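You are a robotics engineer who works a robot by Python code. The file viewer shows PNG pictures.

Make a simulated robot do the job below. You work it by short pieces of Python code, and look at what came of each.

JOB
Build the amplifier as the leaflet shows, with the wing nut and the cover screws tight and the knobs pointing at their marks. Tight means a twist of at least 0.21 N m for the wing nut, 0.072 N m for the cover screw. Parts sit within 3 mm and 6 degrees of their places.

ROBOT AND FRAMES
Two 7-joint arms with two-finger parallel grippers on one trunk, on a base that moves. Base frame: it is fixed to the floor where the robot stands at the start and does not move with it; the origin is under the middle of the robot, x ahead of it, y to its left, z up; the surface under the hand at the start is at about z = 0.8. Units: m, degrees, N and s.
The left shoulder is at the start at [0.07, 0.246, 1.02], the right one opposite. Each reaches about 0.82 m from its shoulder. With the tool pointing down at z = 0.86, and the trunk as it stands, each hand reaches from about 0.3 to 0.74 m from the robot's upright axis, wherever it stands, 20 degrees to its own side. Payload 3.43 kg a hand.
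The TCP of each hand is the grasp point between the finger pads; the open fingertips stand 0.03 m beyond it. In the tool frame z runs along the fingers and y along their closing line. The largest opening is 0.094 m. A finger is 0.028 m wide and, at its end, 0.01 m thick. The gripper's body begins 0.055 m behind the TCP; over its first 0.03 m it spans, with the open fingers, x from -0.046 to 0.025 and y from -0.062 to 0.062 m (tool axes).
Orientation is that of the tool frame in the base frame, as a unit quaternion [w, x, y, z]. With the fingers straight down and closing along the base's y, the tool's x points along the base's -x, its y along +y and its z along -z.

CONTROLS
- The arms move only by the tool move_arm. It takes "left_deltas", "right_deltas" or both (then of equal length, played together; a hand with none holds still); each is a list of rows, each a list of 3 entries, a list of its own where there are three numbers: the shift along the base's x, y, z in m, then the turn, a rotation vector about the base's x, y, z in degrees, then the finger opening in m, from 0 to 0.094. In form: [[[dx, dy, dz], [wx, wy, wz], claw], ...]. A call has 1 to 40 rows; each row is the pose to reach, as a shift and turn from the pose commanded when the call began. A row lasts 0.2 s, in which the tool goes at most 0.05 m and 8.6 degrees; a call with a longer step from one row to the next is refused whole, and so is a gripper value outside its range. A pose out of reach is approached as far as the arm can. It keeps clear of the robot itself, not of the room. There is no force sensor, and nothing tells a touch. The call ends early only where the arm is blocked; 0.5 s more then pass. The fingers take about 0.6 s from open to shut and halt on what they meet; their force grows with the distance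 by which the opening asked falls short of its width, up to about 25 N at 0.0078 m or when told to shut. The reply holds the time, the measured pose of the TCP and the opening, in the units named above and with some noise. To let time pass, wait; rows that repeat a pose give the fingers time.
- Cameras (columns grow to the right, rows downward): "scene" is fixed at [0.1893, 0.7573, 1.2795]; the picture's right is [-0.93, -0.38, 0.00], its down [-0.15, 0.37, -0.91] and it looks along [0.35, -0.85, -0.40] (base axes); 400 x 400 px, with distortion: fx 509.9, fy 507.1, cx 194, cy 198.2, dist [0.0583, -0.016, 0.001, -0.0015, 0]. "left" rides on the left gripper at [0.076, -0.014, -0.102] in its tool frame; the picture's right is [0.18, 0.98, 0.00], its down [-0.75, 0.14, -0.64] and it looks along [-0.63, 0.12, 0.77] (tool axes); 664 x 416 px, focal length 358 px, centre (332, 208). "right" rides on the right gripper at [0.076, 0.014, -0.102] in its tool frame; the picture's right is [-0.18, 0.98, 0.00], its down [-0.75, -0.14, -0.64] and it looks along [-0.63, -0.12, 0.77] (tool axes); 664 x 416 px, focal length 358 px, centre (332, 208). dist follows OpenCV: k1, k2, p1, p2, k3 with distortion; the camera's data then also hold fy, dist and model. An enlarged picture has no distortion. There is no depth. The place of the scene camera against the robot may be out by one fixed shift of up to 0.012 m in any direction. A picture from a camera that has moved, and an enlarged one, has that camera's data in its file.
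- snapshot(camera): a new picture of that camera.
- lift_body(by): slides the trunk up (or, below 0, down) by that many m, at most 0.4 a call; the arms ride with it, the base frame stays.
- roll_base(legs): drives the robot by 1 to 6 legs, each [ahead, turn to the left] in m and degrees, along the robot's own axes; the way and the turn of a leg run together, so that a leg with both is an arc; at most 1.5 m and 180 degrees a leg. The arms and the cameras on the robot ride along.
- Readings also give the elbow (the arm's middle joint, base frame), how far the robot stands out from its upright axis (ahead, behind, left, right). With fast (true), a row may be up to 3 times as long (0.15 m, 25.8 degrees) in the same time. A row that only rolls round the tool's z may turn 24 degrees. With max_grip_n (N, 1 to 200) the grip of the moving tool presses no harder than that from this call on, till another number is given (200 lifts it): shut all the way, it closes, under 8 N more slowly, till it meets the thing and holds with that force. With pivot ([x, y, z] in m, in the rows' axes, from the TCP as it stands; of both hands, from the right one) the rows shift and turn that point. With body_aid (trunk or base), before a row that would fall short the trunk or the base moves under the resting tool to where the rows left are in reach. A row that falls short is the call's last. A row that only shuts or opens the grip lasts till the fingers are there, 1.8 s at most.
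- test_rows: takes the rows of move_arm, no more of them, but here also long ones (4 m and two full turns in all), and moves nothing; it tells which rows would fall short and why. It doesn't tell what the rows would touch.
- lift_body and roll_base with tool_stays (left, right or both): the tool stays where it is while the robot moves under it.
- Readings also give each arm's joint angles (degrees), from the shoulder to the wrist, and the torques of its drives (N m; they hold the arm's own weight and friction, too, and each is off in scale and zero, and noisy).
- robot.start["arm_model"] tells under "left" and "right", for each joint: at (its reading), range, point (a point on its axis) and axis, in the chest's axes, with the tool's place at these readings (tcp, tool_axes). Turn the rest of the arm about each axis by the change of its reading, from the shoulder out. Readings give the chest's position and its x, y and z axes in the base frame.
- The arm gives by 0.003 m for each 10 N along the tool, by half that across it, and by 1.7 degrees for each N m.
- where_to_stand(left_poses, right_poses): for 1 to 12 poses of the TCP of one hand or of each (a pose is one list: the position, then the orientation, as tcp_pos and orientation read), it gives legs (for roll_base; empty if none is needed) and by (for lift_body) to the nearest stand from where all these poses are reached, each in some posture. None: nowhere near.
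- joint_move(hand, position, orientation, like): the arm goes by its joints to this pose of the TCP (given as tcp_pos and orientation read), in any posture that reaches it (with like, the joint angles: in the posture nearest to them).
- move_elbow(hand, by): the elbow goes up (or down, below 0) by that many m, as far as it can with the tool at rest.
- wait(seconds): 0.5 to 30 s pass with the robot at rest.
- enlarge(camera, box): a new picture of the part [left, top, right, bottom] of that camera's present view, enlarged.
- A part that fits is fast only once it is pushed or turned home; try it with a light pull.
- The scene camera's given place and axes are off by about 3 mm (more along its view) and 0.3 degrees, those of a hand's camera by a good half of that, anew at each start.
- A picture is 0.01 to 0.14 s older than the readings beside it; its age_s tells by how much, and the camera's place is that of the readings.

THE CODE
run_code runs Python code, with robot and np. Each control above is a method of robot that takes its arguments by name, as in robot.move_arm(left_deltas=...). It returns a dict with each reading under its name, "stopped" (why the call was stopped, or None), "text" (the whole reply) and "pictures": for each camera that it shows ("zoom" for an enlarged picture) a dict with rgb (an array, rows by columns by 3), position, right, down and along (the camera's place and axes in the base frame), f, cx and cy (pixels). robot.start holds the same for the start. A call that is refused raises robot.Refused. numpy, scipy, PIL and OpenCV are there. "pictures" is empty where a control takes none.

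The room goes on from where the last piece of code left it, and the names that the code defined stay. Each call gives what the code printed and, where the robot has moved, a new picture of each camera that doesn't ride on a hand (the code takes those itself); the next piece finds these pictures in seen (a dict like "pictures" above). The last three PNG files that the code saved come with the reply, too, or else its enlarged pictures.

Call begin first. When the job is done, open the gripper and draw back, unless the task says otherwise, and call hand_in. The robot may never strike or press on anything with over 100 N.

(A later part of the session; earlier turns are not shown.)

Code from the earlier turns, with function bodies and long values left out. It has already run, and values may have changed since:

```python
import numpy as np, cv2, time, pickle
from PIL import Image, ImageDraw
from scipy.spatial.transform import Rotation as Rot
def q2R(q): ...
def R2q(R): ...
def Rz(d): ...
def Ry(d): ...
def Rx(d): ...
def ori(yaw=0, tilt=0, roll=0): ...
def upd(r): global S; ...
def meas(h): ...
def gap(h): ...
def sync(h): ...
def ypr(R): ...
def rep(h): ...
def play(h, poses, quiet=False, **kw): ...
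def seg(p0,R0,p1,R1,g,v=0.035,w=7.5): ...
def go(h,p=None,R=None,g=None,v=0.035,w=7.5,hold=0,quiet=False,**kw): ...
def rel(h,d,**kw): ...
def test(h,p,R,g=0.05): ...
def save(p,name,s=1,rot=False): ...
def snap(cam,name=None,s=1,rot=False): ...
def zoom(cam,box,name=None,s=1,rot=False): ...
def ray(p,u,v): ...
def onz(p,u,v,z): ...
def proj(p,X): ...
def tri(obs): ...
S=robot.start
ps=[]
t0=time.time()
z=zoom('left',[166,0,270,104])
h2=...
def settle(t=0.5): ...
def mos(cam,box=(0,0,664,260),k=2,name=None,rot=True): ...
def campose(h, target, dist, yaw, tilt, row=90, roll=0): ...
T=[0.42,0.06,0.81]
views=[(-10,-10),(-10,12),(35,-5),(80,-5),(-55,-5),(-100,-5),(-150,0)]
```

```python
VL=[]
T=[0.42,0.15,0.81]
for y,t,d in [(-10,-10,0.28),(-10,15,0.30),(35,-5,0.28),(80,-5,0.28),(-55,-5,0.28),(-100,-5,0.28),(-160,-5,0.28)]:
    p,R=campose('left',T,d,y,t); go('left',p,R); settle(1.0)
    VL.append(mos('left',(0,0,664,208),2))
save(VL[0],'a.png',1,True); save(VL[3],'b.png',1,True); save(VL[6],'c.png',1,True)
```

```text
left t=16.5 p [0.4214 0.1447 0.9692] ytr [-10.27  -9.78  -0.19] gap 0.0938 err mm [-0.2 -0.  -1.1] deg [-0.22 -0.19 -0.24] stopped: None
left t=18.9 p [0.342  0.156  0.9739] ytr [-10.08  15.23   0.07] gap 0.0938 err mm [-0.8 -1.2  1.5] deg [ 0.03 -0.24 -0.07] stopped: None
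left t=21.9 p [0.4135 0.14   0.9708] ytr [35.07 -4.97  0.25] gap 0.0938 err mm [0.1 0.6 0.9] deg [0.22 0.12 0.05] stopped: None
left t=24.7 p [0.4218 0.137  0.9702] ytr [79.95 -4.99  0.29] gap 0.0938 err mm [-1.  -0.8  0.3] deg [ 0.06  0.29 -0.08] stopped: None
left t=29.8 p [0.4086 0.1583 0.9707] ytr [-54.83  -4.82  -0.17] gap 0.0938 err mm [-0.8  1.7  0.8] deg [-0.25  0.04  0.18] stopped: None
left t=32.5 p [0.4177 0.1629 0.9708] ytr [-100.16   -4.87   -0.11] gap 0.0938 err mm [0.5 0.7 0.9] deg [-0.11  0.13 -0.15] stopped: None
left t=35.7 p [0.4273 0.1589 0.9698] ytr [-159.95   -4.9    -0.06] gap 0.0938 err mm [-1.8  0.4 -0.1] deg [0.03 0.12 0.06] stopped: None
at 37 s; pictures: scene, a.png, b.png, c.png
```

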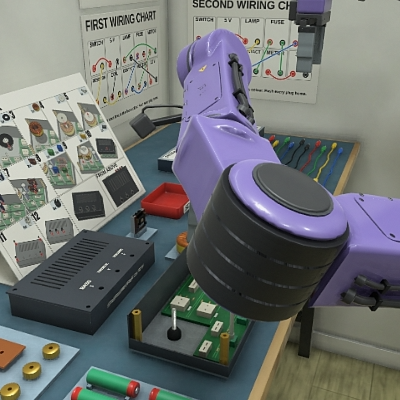

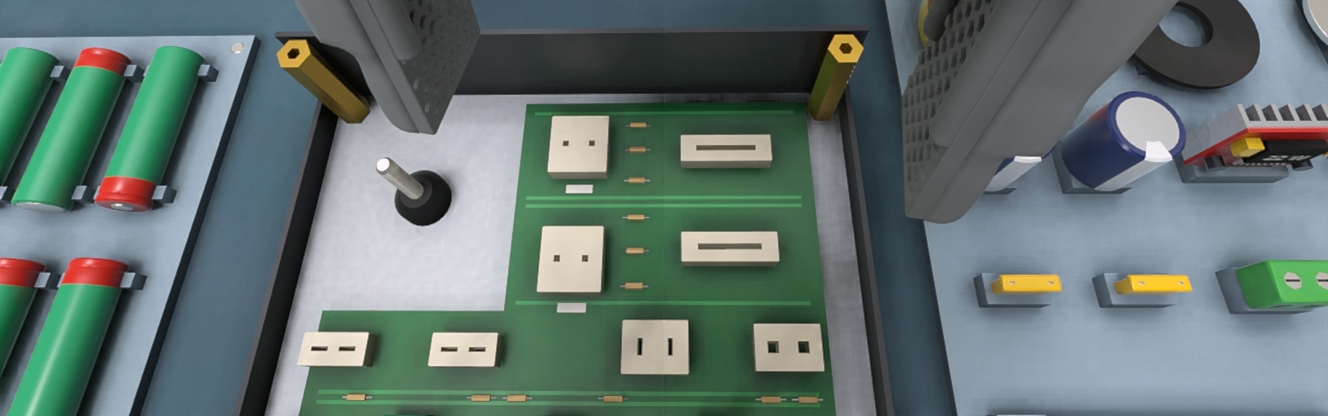

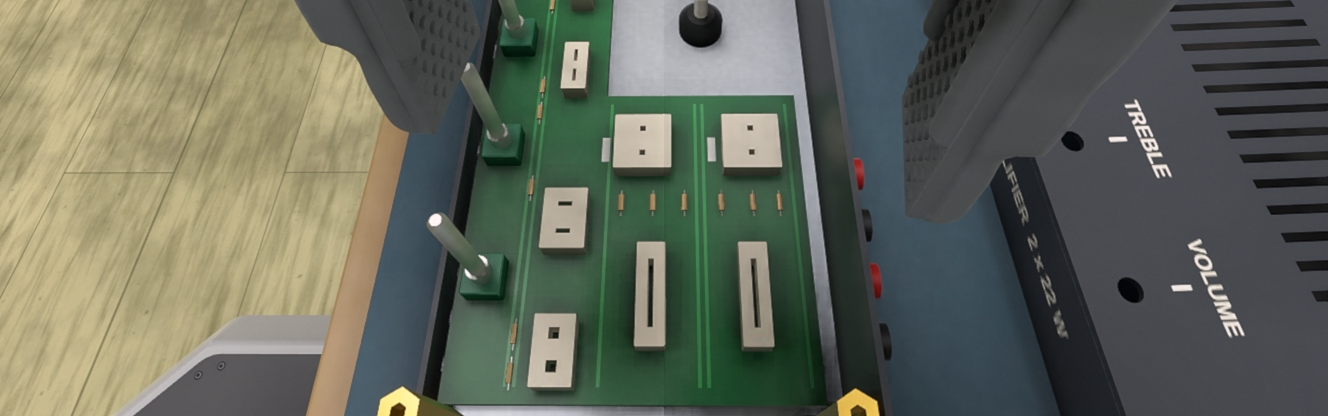

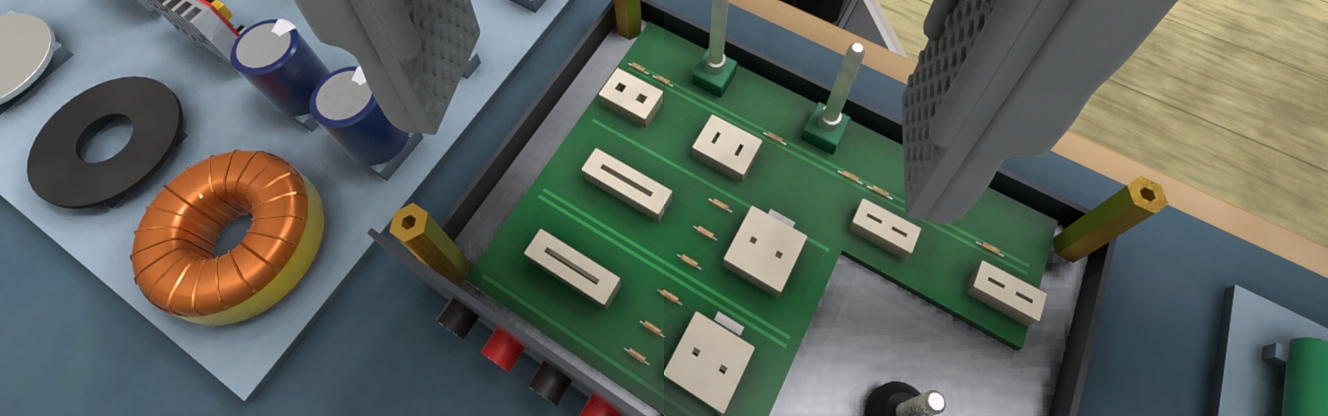

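```python
print(S['left_elbow'],S['left_joint angles'])
h3=r'''
def ortho(p,z,c,half,res=0.0001,name=None,grid=0.01,marks=None,ret=False,gain=1):
    # plan view: +x up, +y left
    hx,hy=(half,half) if np.isscalar(half) else half
    xs=c[0]+hx-(np.arange(int(round(2*hx/res)))+0.5)*res; ys=c[1]+hy-(np.arange(int(round(2*hy/res)))+0.5)*res
    X,Y=np.meshgrid(xs,ys,indexing='ij'); uv=proj(p,np.stack([X,Y,np.full_like(X,z)],-1))-0.5
    im=cv2.remap(p['rgb'],uv[...,0].astype(np.float32),uv[...,1].astype(np.float32),cv2.INTER_CUBIC)
    if gain!=1: im=(255*(im/255.)**(1/gain)).astype(np.uint8)
    if ret: return im,xs,ys
    im=im.copy()
    if grid:
        for x in np.arange(np.ceil((c[0]-hx)/grid),np.floor((c[0]+hx)/grid)+1)*grid:
            r=int(round((c[0]+hx-x)/res)); cv2.line(im,(0,r),(12,r),(255,255,0),1); cv2.putText(im,'%.0f'%(x*1000),(14,r+4),0,0.4,(255,255,0),1)
            for y in np.arange(np.ceil((c[1]-hy)/grid),np.floor((c[1]+hy)/grid)+1)*grid:
                cc=int(round((c[1]+hy-y)/res)); cv2.drawMarker(im,(cc,r),(255,0,255),cv2.MARKER_CROSS,5,1)
        for y in np.arange(np.ceil((c[1]-hy)/grid),np.floor((c[1]+hy)/grid)+1)*grid:
            cc=int(round((c[1]+hy-y)/res)); cv2.line(im,(cc,0),(cc,10),(255,255,0),1); cv2.putText(im,'%.0f'%(y*1000),(cc-12,22),0,0.4,(255,255,0),1)
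    for m in (marks or []):
        cc=(c[1]+hy-m[1])/res-0.5; r=(c[0]+hx-m[0])/res-0.5
        if len(m)>2 and m[2]>0: cv2.circle(im,(int(cc*16),int(r*16)),int(m[2]/res*16),(255,0,0),1,cv2.LINE_AA,4)
        cv2.drawMarker(im,(int(round(cc)),int(round(r))),(255,0,0),cv2.MARKER_CROSS,9,1)
    if name: Image.fromarray(im).save(name)
    return im
def rr(p,u,v): return (p,p['rgb'].shape[1]-u,p['rgb'].shape[0]-v)   # pixel in the rotated picture
'''
open('helpers.py','a').write(h3); exec(h3)
print(tri([rr(VL[0],557,258),rr(VL[3],642.5,128),rr(VL[6],779,254)]))
print(tri([rr(VL[0],803.5,347),rr(VL[3],551,366),rr(VL[6],620,87)]))
ortho(VL[0],0.818,(0.42,0.16),(0.07,0.11),0.0002,'a.png')
ortho(VL[5],0.818,(0.42,0.16),(0.07,0.11),0.0002,'b.png')
```

```text
[0.2663, 0.4461, 1.1008] [111.9, 49.6, 90.3, 116.1, -32.3, -122.4, -50.4]
(array([0.41  , 0.1874, 0.8257]), array([2.805 , 1.9937, 2.3289]))
(array([0.3826, 0.1049, 0.8259]), array([2.521 , 2.0324, 1.9994]))
at 37 s; pictures: a.png, b.png
```

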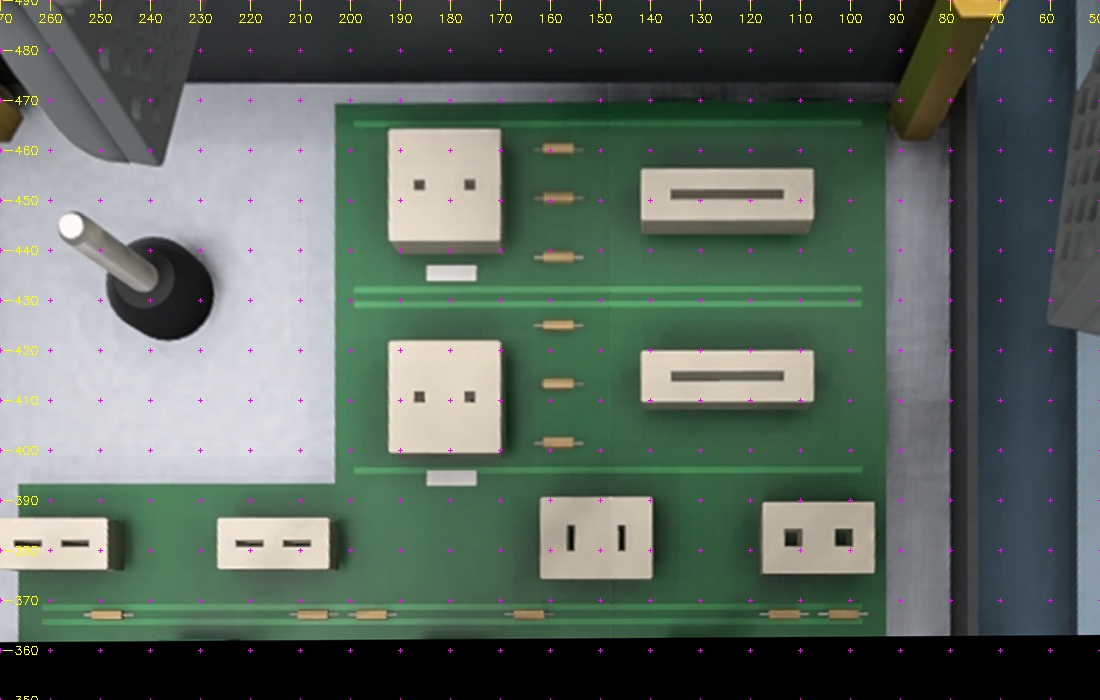

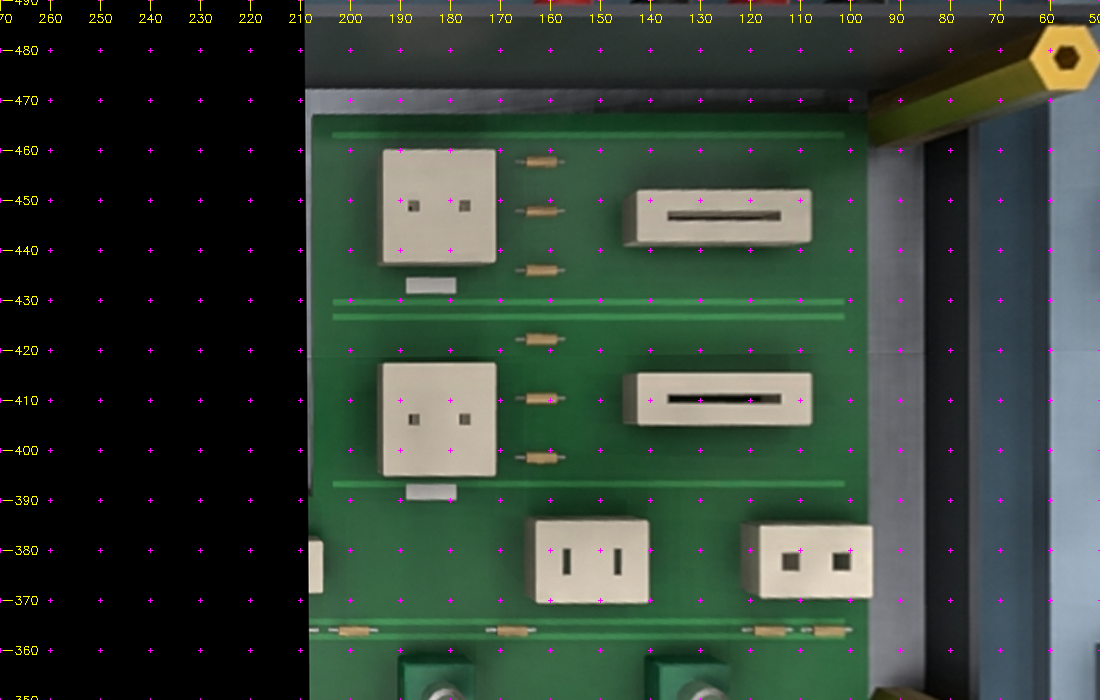

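```python
from scipy import ndimage as ndi
from scipy.optimize import least_squares
nom={'c1a':(453,186),'c1b':(453,176),'c2a':(410.7,186),'c2b':(410.7,176),'m1':(451,124.6),'m2':(415,124.6),'ra':(382.5,156),'rb':(382.5,145.7),'ta':(382.5,111.4),'tb':(382.5,101.3),'f1a':(381.3,264.5),'f1b':(381.3,255),'f2a':(381.3,220.2),'f2b':(381.3,210.7)}
nom={k:np.array(v)/1000+[-0.002,0.001] for k,v in nom.items()}
def holes(p,z=0.823,dbg=None):
    res=0.0001
    im,xs,ys=ortho(p,z,(0.42,0.18),(0.06,0.10),res,ret=True)
    g=im[...,0].astype(float)
    cl=ndi.grey_closing(ndi.gaussian_filter(g,1),size=(45,45))
    m=(ndi.gaussian_filter(g,1)<0.72*cl)&(cl>120)
    lab,n=ndi.label(m); out=[]
    for i,s in enumerate(ndi.find_objects(lab)):
        mm=lab[s]==i+1; a=mm.sum()
        if a<250 or a>6000 or a/mm.size<0.75: continue
        if s[0].start<15 or s[1].start<15: continue
        ring=np.zeros((mm.shape[0]+24,mm.shape[1]+24),bool); ring[:4]=ring[-4:]=True; ring[:,:4]=ring[:,-4:]=True
        sub=im[s[0].start-12:s[0].stop+12,s[1].start-12:s[1].stop+12].astype(float)
        if sub.shape[:2]!=ring.shape: continue
        rv=sub[ring]
        if rv[:,0].min()<0.8*np.median(rv[:,0]) or np.median(rv[:,0])<110 or np.median(rv[:,0]-rv[:,2])<0: continue
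        # edges from profiles
        gs=sub[...,0]; w=np.median(rv[:,0])
        mk=np.clip((0.86*w-gs)/(0.28*w),0,1)
        r,c=ndi.center_of_mass(mk); r+=s[0].start-12; c+=s[1].start-12
        out.append((xs[0]-r*res,ys[0]-c*res,mm.shape[0]*res,mm.shape[1]*res))
    return np.array(out)
def assoc(p,z=0.823,nom=nom):
    H=holes(p,z); 
    if len(H)==0: return {}
    N=np.array(list(nom.values())); best=None
    for h in H:
        for n in N:
            d=h[:2]-n
            if np.linalg.norm(d)>0.007: continue
            D=np.linalg.norm(H[:,None,:2]-d-N[None],axis=2); sc=(D.min(1)<0.0015).sum()-np.linalg.norm(d)*50
            if best is None or sc>best[0]: best=(sc,d,D)
    sc,d,D=best; o={}
    for i,h in enumerate(H):
        j=D[i].argmin()
        if D[i,j]<0.0015: o[list(nom)[j]]=proj(p,[h[0],h[1],z])
    print(len(o),d*1000,list(o))
    return o
OL=[assoc(p) for p in VL]
def corr(p,x):
    q=dict(p); B=np.array([p['right'],p['down'],p['along']]).T
    u,_,vt=np.linalg.svd(B); B=u@vt
    q['position']=p['position']+B@x[:3]; B2=B@Rot.from_rotvec(x[3:6]).as_matrix()
    q['right'],q['down'],q['along']=B2.T
    if len(x)>6: 
        q['f']=p['f']*(1+x[6])
    return q
keys=list(nom)
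def fit(V,O,usef=False):
    def f(x):
        r=[]
        for p,o in zip(V,O):
            q=corr(p,x[:7] if usef else x[:6])
            for k,uv in o.items():
                i=keys.index(k); r+=list(proj(q,x[7+3*i:10+3*i])-uv)
        r+=list(x[:3]/0.002*0.2)+list(x[3:6]/0.003*0.2)+[x[6]*100]
        return np.array(r)
    x0=np.r_[np.zeros(7),np.array([[*nom[k],0.823] for k in keys]).ravel()]
    s=least_squares(f,x0,x_scale=1e-3)
    print('rms px',np.sqrt((s.fun[:-7]**2).mean()),'t mm',s.x[:3]*1000,'r deg',np.degrees(s.x[3:6]),s.x[6])
    P={k:s.x[7+3*i:10+3*i] for i,k in enumerate(keys)}
    for p,o in zip(V,O):
        q=corr(p,s.x[:7] if usef else s.x[:6]); e=np.array([onz(q,*uv,P[k][2])-P[k] for k,uv in o.items()])*1000
        print('  view mean err',e.mean(0)[:2],'sd',e.std(0)[:2])
    return s.x[:7],P
xL,PL=fit(VL,OL)
for k in keys: print(k,PL[k])
_=fit(VL,OL,True)
```

```text
12 [ 1.5208 -1.1716] ['c1b', 'c1a', 'm1', 'm2', 'c2a', 'c2b', 'ra', 'rb', 'tb', 'ta', 'f2a', 'f2b']
13 [-0.53   -1.4104] ['c1a', 'c1b', 'm1', 'm2', 'c2a', 'c2b', 'ra', 'rb', 'ta', 'tb', 'f1a', 'f2a', 'f2b']
11 [2.4848 1.074 ] ['c1a', 'c1b', 'm1', 'm2', 'c2a', 'c2b', 'ra', 'rb', 'ta', 'f2a', 'f2b']
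12 [2.5751 2.5129] ['c1a', 'c1b', 'm1', 'm2', 'c2a', 'c2b', 'ra', 'rb', 'tb', 'ta', 'f2a', 'f2b']
10 [-0.6122  0.2602] ['c1a', 'c1b', 'm1', 'm2', 'c2a', 'c2b', 'ra', 'rb', 'ta', 'tb']
10 [-2.12    1.0778] ['c1b', 'c1a', 'm1', 'm2', 'c2b', 'c2a', 'ra', 'rb', 'ta', 'tb']
14 [-0.6581  2.396 ] ['c1a', 'c1b', 'm1', 'm2', 'c2a', 'c2b', 'rb', 'ra', 'ta', 'tb', 'f2a', 'f2b', 'f1a', 'f1b']
rms px 1.262134597803141 t mm [ -2.8573  16.8045 -45.8063] r deg [ 0.5929  1.4502 -1.2874] 5.939073840130215e-15
  view mean err [-0.1867 -0.5233] sd [0.1308 0.2648]
  view mean err [-0.2443 -0.5204] sd [0.3453 0.2808]
  view mean err [0.0178 1.0336] sd [0.0809 0.1371]
  view mean err [0.3723 0.3908] sd [0.0741 0.132 ]
  view mean err [-0.2155  0.7138] sd [0.1472 0.0728]
  view mean err [-0.4756 -0.1034] sd [0.1279 0.1535]
  view mean err [ 0.5422 -0.6567] sd [0.3146 0.4068]
c1a [0.4553 0.1968 0.82  ]
c1b [0.4557 0.1849 0.8201]
c2a [0.4056 0.1952 0.8207]
c2b [0.406  0.1834 0.8208]
m1 [0.4553 0.1247 0.8204]
m2 [0.4127 0.1236 0.8211]
ra [0.3739 0.1588 0.8213]
rb [0.3742 0.147  0.8214]
ta [0.3756 0.1071 0.8214]
tb [0.376  0.0951 0.821 ]
f1a [0.3691 0.2847 0.8204]
f1b [ -4.2175   2.8191 -10.2189]
f2a [0.3704 0.2333 0.8214]
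f2b [0.3708 0.2223 0.8215]
rms px 1.260948425166827 t mm [ -2.848   16.6463 -44.8049] r deg [ 0.5088  1.4619 -1.3077] -0.0070549849605024695
  view mean err [-0.179  -0.5189] sd [0.1176 0.2606]
  view mean err [-0.2452 -0.5214] sd [0.3507 0.2722]
  view mean err [0.0071 1.0348] sd [0.0951 0.1385]
  view mean err [0.3689 0.3858] sd [0.0731 0.1317]
  view mean err [-0.2188  0.7158] sd [0.1596 0.0808]
  view mean err [-0.4846 -0.105 ] sd [0.1422 0.1468]
  view mean err [ 0.5478 -0.6533] sd [0.3235 0.4171]
at 37 s; pictures: none, as the robot has not moved
```

```python
go('left',[0.42,0.15,0.99],ori(-10,-8)); print(S['left_elbow'])
for pos in [[0.40,0.21,0.97],[0.40,0.09,0.97],[0.36,0.15,0.96],[0.42,0.16,1.05],[0.39,0.16,0.93]]:
    go('left',pos,ori(-10,-8)); settle(1.0)
    VL.append(mos('left',(0,0,664,208),2)); OL.append(assoc(VL[-1]))
def fit2(V,O,st=0.0005,sr=0.0015,spx=0.3,P0=None):
    ks=[k for k in keys if sum(k in o for o in O)>=2]
    n=len(V)
    def f(x):
        r=[]; 
        for j,(p,o) in enumerate(zip(V,O)):
            q=corr(p,x[:6]+x[6+6*j:12+6*j])
            kk=[k for k in o if k in ks]
            X=np.array([x[6+6*n+3*ks.index(k):9+6*n+3*ks.index(k)] for k in kk])
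            r+=list(((proj(q,X)-np.array([o[k] for k in kk]))/spx).ravel())
        m=len(r)
        r+=list(x[:3]/0.0015)+list(x[3:6]/0.003)
        for j in range(n): r+=list(x[6+6*j:9+6*j]/st)+list(x[9+6*j:12+6*j]/sr)
        f.m=m
        return np.array(r)
    x0=np.r_[np.zeros(6+6*n),np.array([[*nom[k],0.823] for k in ks]).ravel()]
    s=least_squares(f,x0,x_scale=1e-3,loss='soft_l1',f_scale=2)
    x=s.x
    print('rms px',np.sqrt((s.fun[:f.m]**2).mean())*spx,'t mm',x[:3]*1000,'r deg',np.degrees(x[3:6]))
    P={k:x[6+6*n+3*i:9+6*n+3*i] for i,k in enumerate(ks)}
    for j,(p,o) in enumerate(zip(V,O)):
        q=corr(p,x[:6]); e=np.array([onz(q,*uv,P[k][2])-P[k] for k,uv in o.items() if k in P])*1000
        print('  view',j,x[6+6*j:9+6*j]*1000,np.degrees(x[9+6*j:12+6*j]),'mean err',e.mean(0)[:2])
    return x,P
xL,PL=fit2(VL,OL)
for k in PL: print(k,PL[k])
```

```text
left t=41.5 p [0.419  0.1505 0.9908] ytr [-9.78 -8.06  0.  ] gap 0.0938 err mm [-1.   0.5  0.8] deg [0.01 0.06 0.22] stopped: None
[0.2226, 0.3976, 1.2172]
left t=42.6 p [0.3983 0.2095 0.9708] ytr [-9.9  -8.05 -0.12] gap 0.0938 err mm [-1.7 -0.5  0.8] deg [-0.11  0.07  0.12] stopped: None
10 [-0.2781 -0.2887] ['c1a', 'c1b', 'c2a', 'c2b', 'ra', 'rb', 'ta', 'tb', 'f2a', 'f2b']
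left t=44.9 p [0.4001 0.0902 0.9695] ytr [-9.89 -8.17 -0.02] gap 0.0938 err mm [ 0.1  0.2 -0.5] deg [0.01 0.17 0.11] stopped: None
13 [ 0.9487 -0.4049] ['c1b', 'm1', 'm2', 'c2a', 'c2b', 'ra', 'rb', 'ta', 'tb', 'f1a', 'f1b', 'f2a', 'f2b']
left t=47.1 p [0.3598 0.1501 0.9592] ytr [-9.91 -8.15 -0.25] gap 0.0938 err mm [-0.2  0.1 -0.8] deg [-0.21  0.19  0.13] stopped: None
13 [ 0.5279 -0.2642] ['c1a', 'c1b', 'm1', 'm2', 'c2b', 'c2a', 'ra', 'rb', 'ta', 'tb', 'f1b', 'f2a', 'f2b']
left t=49.5 p [0.4197 0.1607 1.0495] ytr [-9.91 -8.15 -0.25] gap 0.0938 err mm [-0.3  0.7 -0.5] deg [-0.21  0.19  0.13] stopped: None
13 [ 0.6076 -0.6602] ['c1a', 'c1b', 'm1', 'm2', 'c2a', 'c2b', 'ra', 'rb', 'ta', 'tb', 'f1b', 'f2b', 'f2a']
left t=51.9 p [0.3897 0.161  0.9302] ytr [-9.78 -8.16 -0.12] gap 0.0938 err mm [-0.3  1.   0.2] deg [-0.09  0.18  0.23] stopped: None
13 [ 0.918  -0.4029] ['c1a', 'c1b', 'm1', 'm2', 'c2a', 'c2b', 'ra', 'rb', 'ta', 'tb', 'f2a', 'f2b', 'f1b']
rms px 0.07570850313000192 t mm [ 1.6516 -1.2314  0.3356] r deg [-0.0114  0.1344 -0.0123]
  view 0 [ 0.6165  0.0553 -0.4567] [0.0079 0.058  0.0705] mean err [ 0.1387 -1.0154]
  view 1 [0.535  0.213  0.3255] [-0.0439  0.0916 -0.0319] mean err [-0.5897 -0.9186]
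  view 2 [-0.3737 -0.2455 -1.0641] [ 0.0476 -0.0066 -0.0592] mean err [0.2719 0.901 ]
  view 3 [ 0.2661 -0.2334 -0.0974] [ 0.0278  0.0631 -0.0134] mean err [0.5394 0.4163]
  view 4 [-0.1171  0.1516  0.0563] [-0.0336 -0.0235  0.0137] mean err [-0.0964  0.3778]
  view 5 [ 0.2796 -0.3692  0.9505] [0.0562 0.028  0.0279] mean err [-0.4899 -0.3628]
  view 6 [-0.8396 -0.1705  0.391 ] [-0.0078 -0.0638 -0.0198] mean err [ 0.5529 -0.9714]
  view 7 [ 0.2902  1.228  -0.5461] [-0.0822  0.0244 -0.0579] mean err [-1.4771 -0.1237]
  view 8 [-0.1505 -0.2627  0.5775] [ 0.0146 -0.0474 -0.0084] mean err [0.1231 0.6066]
  view 9 [-0.2569 -0.0734  0.0031] [-0.0053 -0.0508  0.0048] mean err [0.0456 0.5031]
  view 10 [-0.0321  0.1405 -0.0205] [-0.0144 -0.015   0.0248] mean err [-0.21    0.0501]
  view 11 [-0.1024 -0.1487 -0.1456] [ 0.0254 -0.0165  0.0463] mean err [0.2959 0.1278]
c1a [0.4508 0.1888 0.8208]
c1b [0.4509 0.1788 0.8208]
c2a [0.4089 0.1887 0.8209]
c2b [0.4089 0.1788 0.8209]
m1 [0.449  0.1279 0.8208]
m2 [0.413  0.1279 0.8209]
ra [0.3811 0.1588 0.8209]
rb [0.3811 0.1488 0.8209]
ta [0.3811 0.1148 0.8208]
tb [0.3812 0.1049 0.8208]
f1a [0.3798 0.2663 0.8209]
f1b [0.3799 0.2569 0.8209]
f2a [0.3799 0.2223 0.8209]
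f2b [0.3799 0.2129 0.821 ]
at 53 s; pictures: scene, 106_zoom.png, 109_zoom.png, 110_zoom.png
```

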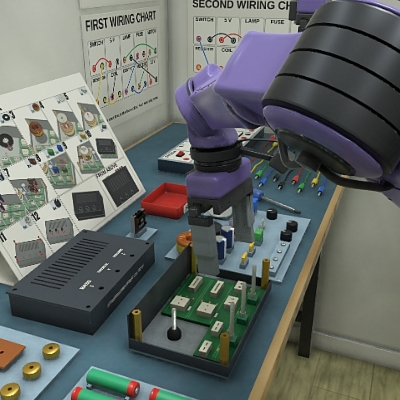

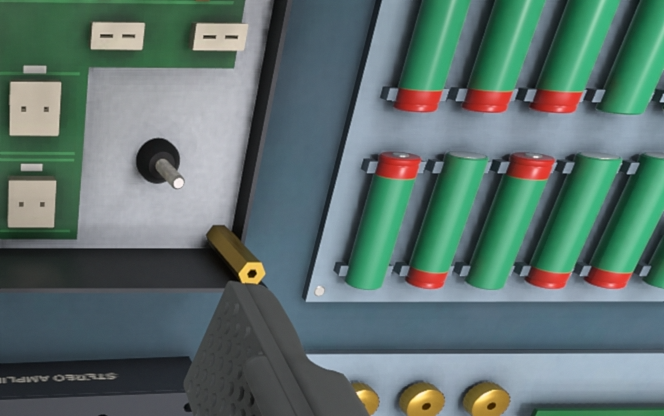

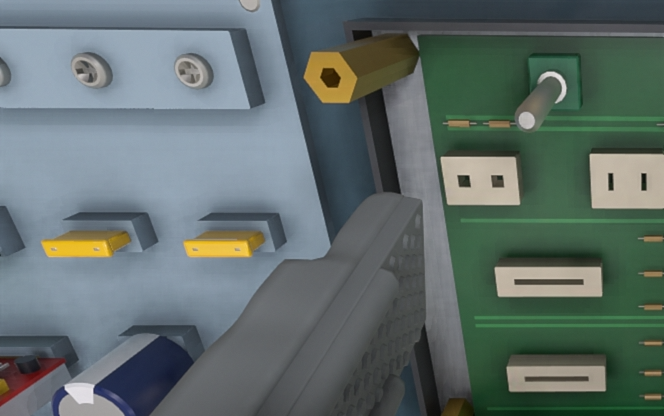

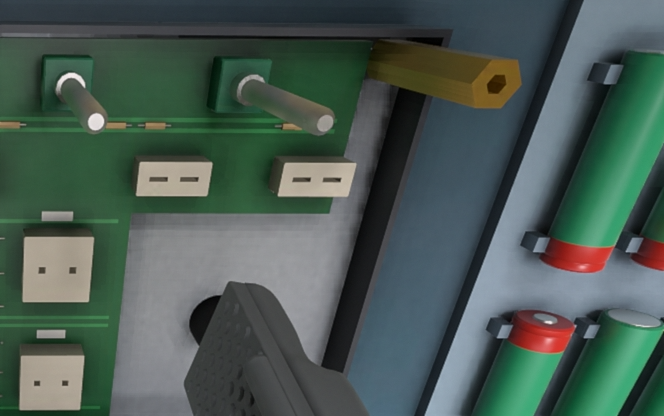

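```python
HE={'left':xL[:6].copy()}
VLc=[corr(p,xL[:6]+xL[6+6*j:12+6*j]) for j,p in enumerate(VL)]
go('left',[0.40,0.12,1.0],ori(-10,-8))
go('right',[0.36,-0.38,1.10])
VT=[]
T=[0.42,-0.03,0.81]
for y,t,d,TT in [(-10,-15,0.30,[0.44,-0.03,0.81]),(-10,-10,0.30,[0.37,-0.04,0.81]),(-10,20,0.32,[0.42,-0.04,0.81]),(-100,0,0.30,[0.42,-0.05,0.81]),(70,0,0.30,[0.42,-0.01,0.81])]:
    p,R=campose('left',TT,d,y,t); go('left',p,R); settle(1.0)
    VT.append(mos('left',(0,0,664,208),2))
save(VT[0],'a.png',1,True); save(VT[2],'b.png',1,True); save(VT[3],'c.png',1,True)
```

```text
left t=54.0 p [0.3999 0.121  1.0003] ytr [-9.9  -8.16 -0.13] gap 0.0938 err mm [-0.1  1.   0.3] deg [-0.1   0.18  0.12] stopped: None
right t=55.2 p [ 0.3604 -0.3747  1.1015] ytr [-0.    0.11  0.11] gap 0.0941 err mm [0.4 5.3 1.5] deg [ 0.11 -0.11  0.  ] stopped: None
left t=56.8 p [ 0.4537 -0.038   0.9891] ytr [ -9.7  -15.     0.11] gap 0.0938 err mm [ 0.7  0.7 -0.2] deg [ 0.11 -0.02  0.27] stopped: None
left t=59.0 p [ 0.3674 -0.0456  0.9905] ytr [-9.65 -9.92  0.2 ] gap 0.0938 err mm [-0.1  0.3  0.6] deg [ 0.18 -0.12  0.31] stopped: None
left t=61.4 p [ 0.315  -0.0292  0.9802] ytr [-9.95 20.1   0.25] gap 0.0938 err mm [-0.9  0.2  0.1] deg [ 0.21 -0.13  0.14] stopped: None
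left t=65.6 p [ 0.4199 -0.0156  0.9864] ytr [-99.98   0.34  -0.13] gap 0.0938 err mm [ 0.4  1.2 -0.5] deg [-0.31  0.19  0.02] stopped: None
left t=72.1 p [ 0.4162 -0.0427  0.9863] ytr [69.89  0.26  0.38] gap 0.0938 err mm [ 1.5  0.1 -0.6] deg [ 0.38  0.26 -0.11] stopped: None
at 73 s; pictures: scene, a.png, b.png, c.png
```

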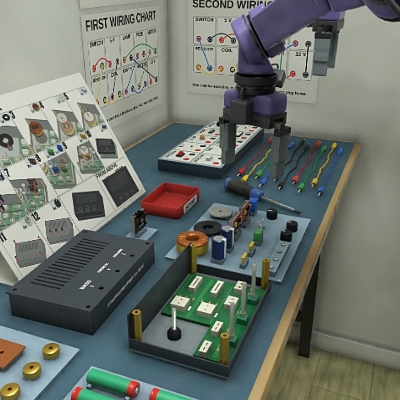

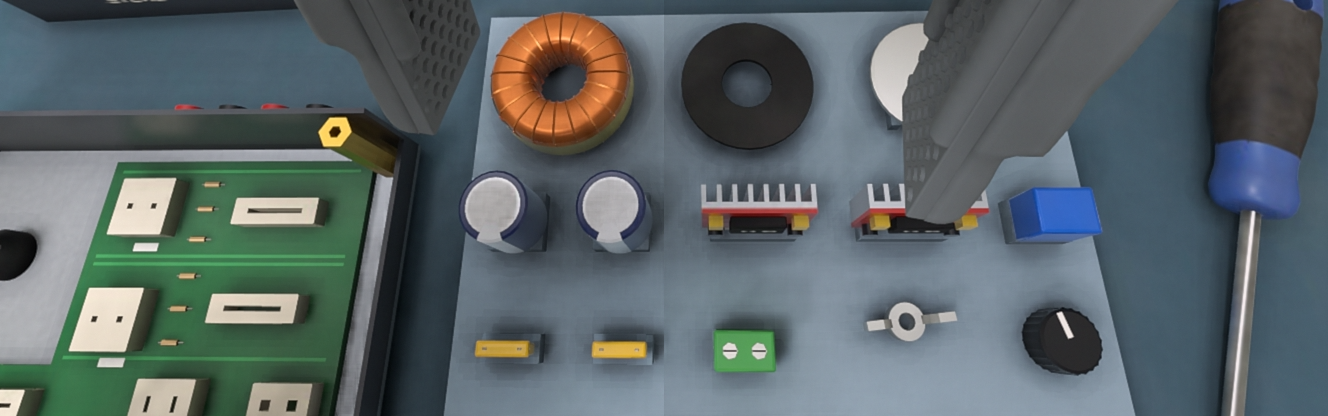

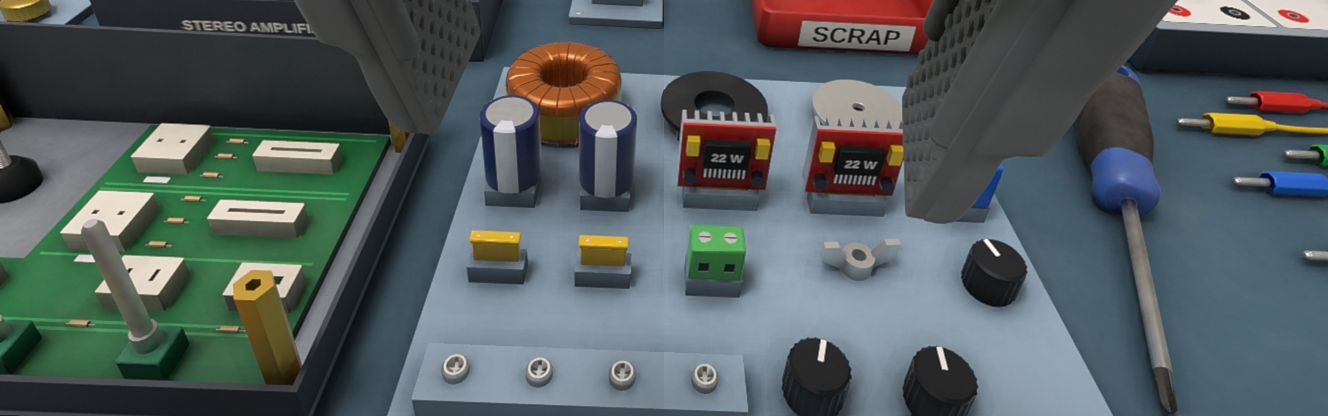

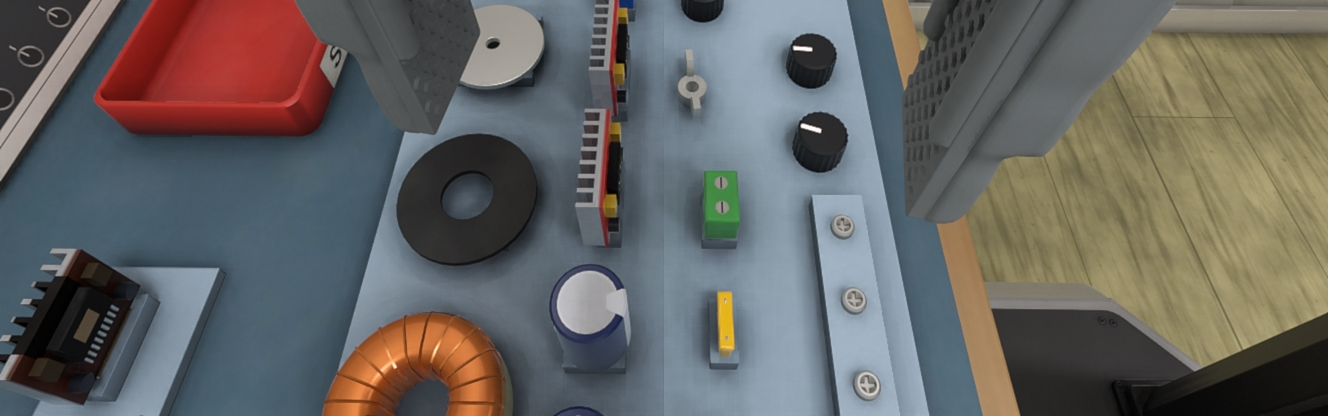

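```python
h4=r'''
from scipy import ndimage as ndi
from scipy.optimize import least_squares
def corr(p,x):
    q=dict(p); B=np.array([p['right'],p['down'],p['along']]).T
    u,_,vt=np.linalg.svd(B); B=u@vt
    q['position']=p['position']+B@x[:3]; B2=B@Rot.from_rotvec(x[3:6]).as_matrix()
    q['right'],q['down'],q['along']=B2.T
    return q
def inside(p,X,m=3):
    if (np.array(X)-p['position'])@p['along']<0.02: return False
    u,v=proj(p,X); return m<u<p['rgb'].shape[1]-m and m<v<p['rgb'].shape[0]-m
def patch(p,X,half,res=0.0001):
    return ortho(p,X[2],X,half,res,ret=True)[0]
def match(p,X,tpl,search=0.003,res=0.0001):
    hx,hy=tpl.shape[0]*res/2,tpl.shape[1]*res/2
    for sx in(-1,1):
        for sy in(-1,1):
            if not inside(p,np.array(X)+[sx*hx,sy*hy,0],0): return None,0
    n=int(round(search/res))
    im=patch(p,X,(hx+n*res,hy+n*res),res)
    f=lambda a: cv2.GaussianBlur(cv2.cvtColor(a,cv2.COLOR_RGB2GRAY).astype(np.float32),(0,0),1.5)
    r=cv2.matchTemplate(f(im),f(tpl),cv2.TM_CCOEFF_NORMED)
    i,j=np.unravel_index(r.argmax(),r.shape)
    if i in(0,r.shape[0]-1) or j in(0,r.shape[1]-1): return None,0
    di=0.5*(r[i-1,j]-r[i+1,j])/(r[i-1,j]-2*r[i,j]+r[i+1,j]-1e-9); dj=0.5*(r[i,j-1]-r[i,j+1])/(r[i,j-1]-2*r[i,j]+r[i,j+1]-1e-9)
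    Y=np.array(X)+[-(i+di-n)*res,-(j+dj-n)*res,0]
    return proj(p,Y),float(r[i,j])
def BA(V,O,X0,fixed={},st=0.0006,sr=0.001,spx=0.4,verbose=True):
    ks=[k for k in X0 if k not in fixed and sum(k in o for o in O)>=2]; n=len(V)
    def pts(x):
        P=dict(fixed); P.update({k:x[6*n+3*i:6*n+3*i+3] for i,k in enumerate(ks)}); return P
    def f(x):
        P=pts(x); r=[]
        for j,(p,o) in enumerate(zip(V,O)):
            q=corr(p,x[6*j:6*j+6]); kk=[k for k in o if k in P]
            if kk: r+=list(((proj(q,np.array([P[k] for k in kk]))-np.array([o[k] for k in kk]))/spx).ravel())
        f.m=len(r)
        for j in range(n): r+=list(x[6*j:6*j+3]/st)+list(x[6*j+3:6*j+6]/sr)
        return np.array(r)
    x0=np.r_[np.zeros(6*n),np.array([X0[k] for k in ks]).ravel()]
    s=least_squares(f,x0,x_scale=1e-3,loss='soft_l1',f_scale=1.5); x=s.x
    if verbose:
        print('BA med px',np.median(np.abs(s.fun[:f.m]))*spx,'max',np.abs(s.fun[:f.m]).max()*spx)
        for j in range(n): print('  ',j,len(O[j]),np.round(x[6*j:6*j+3]*1000,2),np.round(np.degrees(x[6*j+3:6*j+6]),2))
    return [corr(p,x[6*j:6*j+6]) for j,p in enumerate(V)],pts(x)
def loc(p,LM,search=0.003,thr=0.8,st=0.001,sr=0.0012,verbose=True,use=None):
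    # p already corrected for the mount; returns the picture with its camera fitted to the landmarks
    q=p
    for it in range(2):
        o={}
        for k,(X,t) in LM.items():
            if use and not use(k): continue
            uv,sc=match(q,X,t,search if it==0 else 0.001)
            if sc>thr: o[k]=uv
        if len(o)<2: print('loc: too few landmarks',list(o)); return p
        kk=list(o); X=np.array([LM[k][0] for k in kk]); U=np.array([o[k] for k in kk]); spx=0.3*p['f']/715
        def f(x): return np.r_[((proj(corr(p,x),X)-U)/spx).ravel(),x[:3]/st,x[3:]/sr]
        s=least_squares(f,np.zeros(6),x_scale=1e-3,loss='soft_l1',f_scale=1)
        s=least_squares(f,s.x,x_scale=1e-3,loss='cauchy',f_scale=1.5)
        q=corr(p,s.x)
    e=np.linalg.norm(proj(q,X)-U,axis=1)
    q['nlm']=int((e<4*spx).sum())
    if verbose: print('loc n=%d/%d med %.2f px'%(q['nlm'],len(e),np.median(e)),'dpos mm',np.round((q['position']-p['position'])*1000,2),'deg',np.round(np.degrees(s.x[3:]),2))
    return q
'''
open('helpers.py','a').write(h4); exec(h4)
VTm=[corr(p,HE['left']) for p in VT]
save(VT[1],'a.png',1,True); save(VT[4],'b.png',1,True)
pk={'tscrA':[(0,730,351),(2,705,237),(3,722,207.5)],'tscrB':[(0,759,351),(2,730.5,238),(3,721,183)],
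'nut':[(0,907,321),(2,858,255),(3,692,86)],'fu2':[(0,619,349),(2,603.5,239.5),(3,726,320)],
'disc':[(2,858,106),(3,492,43)],'pad':[(0,747,83),(3,467,195)],'cap2':[(0,610,201),(2,608,114),(3,587,302)],
's4':[(2,705,375),(3,843,226)],'s3':[(2,622,373),(3,854,299)],'s2':[(2,539,370),(3,867,385)],'k1':[(2,821,351),(3,810,129)],'k2':[(2,941,359),(3,802,49)]}
for k,v in pk.items(): print(k,*tri([rr(VTm[j],u,w) for j,u,w in v]))
```

```text
tscrA [ 0.4001 -0.0516  0.833 ] [0.0315 0.1255 0.1304]
tscrB [ 0.4001 -0.0615  0.833 ] [0.045  0.0888 0.1304]
nut [ 0.4102 -0.1174  0.815 ] [0.1896 0.2305 0.1797]
fu2 [ 0.4001 -0.0126  0.8291] [0.1861 0.1323 0.3014]
disc [ 0.5043 -0.1384  0.8184] [0.215 0.215]
pad [ 0.5018 -0.0624  0.8174] [0.1608 0.1608]
cap2 [ 0.4465 -0.0106  0.8529] [0.6053 0.1988 0.6835]
s4 [ 0.3524 -0.0504  0.8204] [0.179 0.179]
s3 [ 0.3523 -0.0228  0.8201] [0.1281 0.1281]
s2 [0.3523 0.0052 0.8199] [0.0402 0.0402]
k1 [ 0.3608 -0.0911  0.8235] [0.0471 0.0471]
k2 [ 0.3596 -0.1328  0.8235] [0.1006 0.1006]
at 73 s; pictures: a.png, b.png
```

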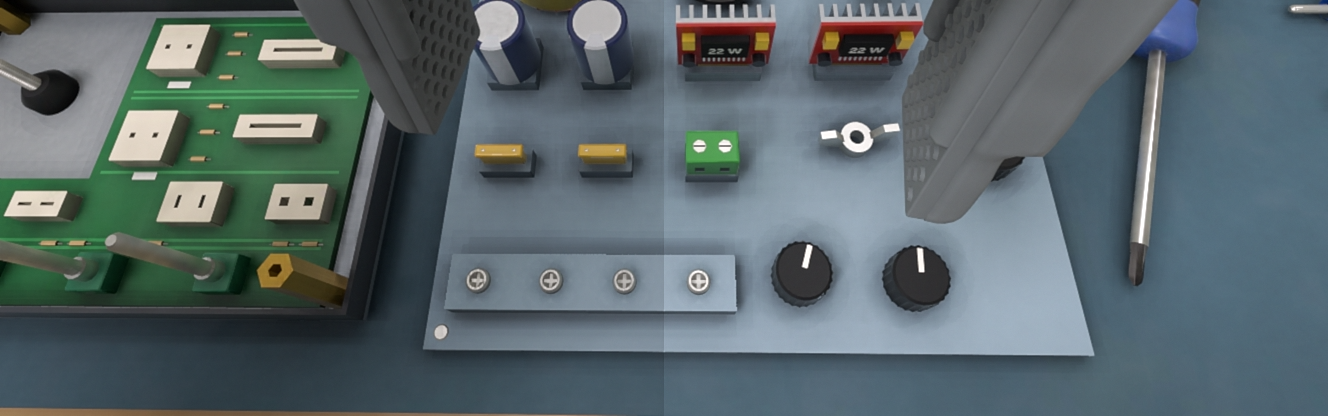

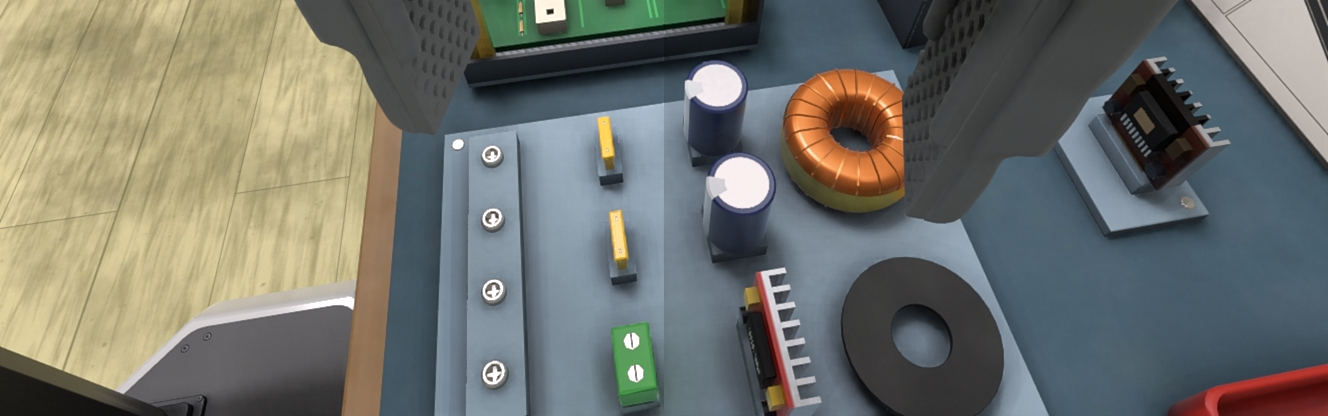

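```python
VLm=[corr(p,HE['left']) for p in VL]
# heights of chassis features
for k,v in {'res':[(0,636,250.5),(3,652.5,203),(6,705,233)],'mark':[(0,571,308),(3,605.5,150),(6,781,219)],'bolt':[(0,384,165),(6,934,401)],'soBR':[(0,846,47),(6,409,221)],'sh2':[(3,470,66),(6,857,49)]}.items():
    print(k,*tri([rr(VLc[j],u,w) for j,u,w in v]))
ortho(VLc[10],0.8129,(0.41,0.185),(0.075,0.11),0.0002,'a.png')
ortho(VLc[9],0.860,(0.41,0.185),(0.075,0.11),0.0002,'b.png')
ortho(VTm[0],0.82,(0.45,-0.06),(0.09,0.13),0.00025,'c.png')
```

```text
res [0.413  0.1617 0.813 ] [0.1912 0.1859 0.1361]
mark [0.3938 0.1838 0.8118] [0.2156 0.1535 0.1188]
bolt [0.4328 0.2433 0.8525] [0.1403 0.1403]
soBR [0.4698 0.0884 0.8633] [0.0462 0.0462]
sh2 [0.3559 0.1835 0.8797] [0.3029 0.3029]
at 73 s; pictures: a.png, b.png, c.png
```

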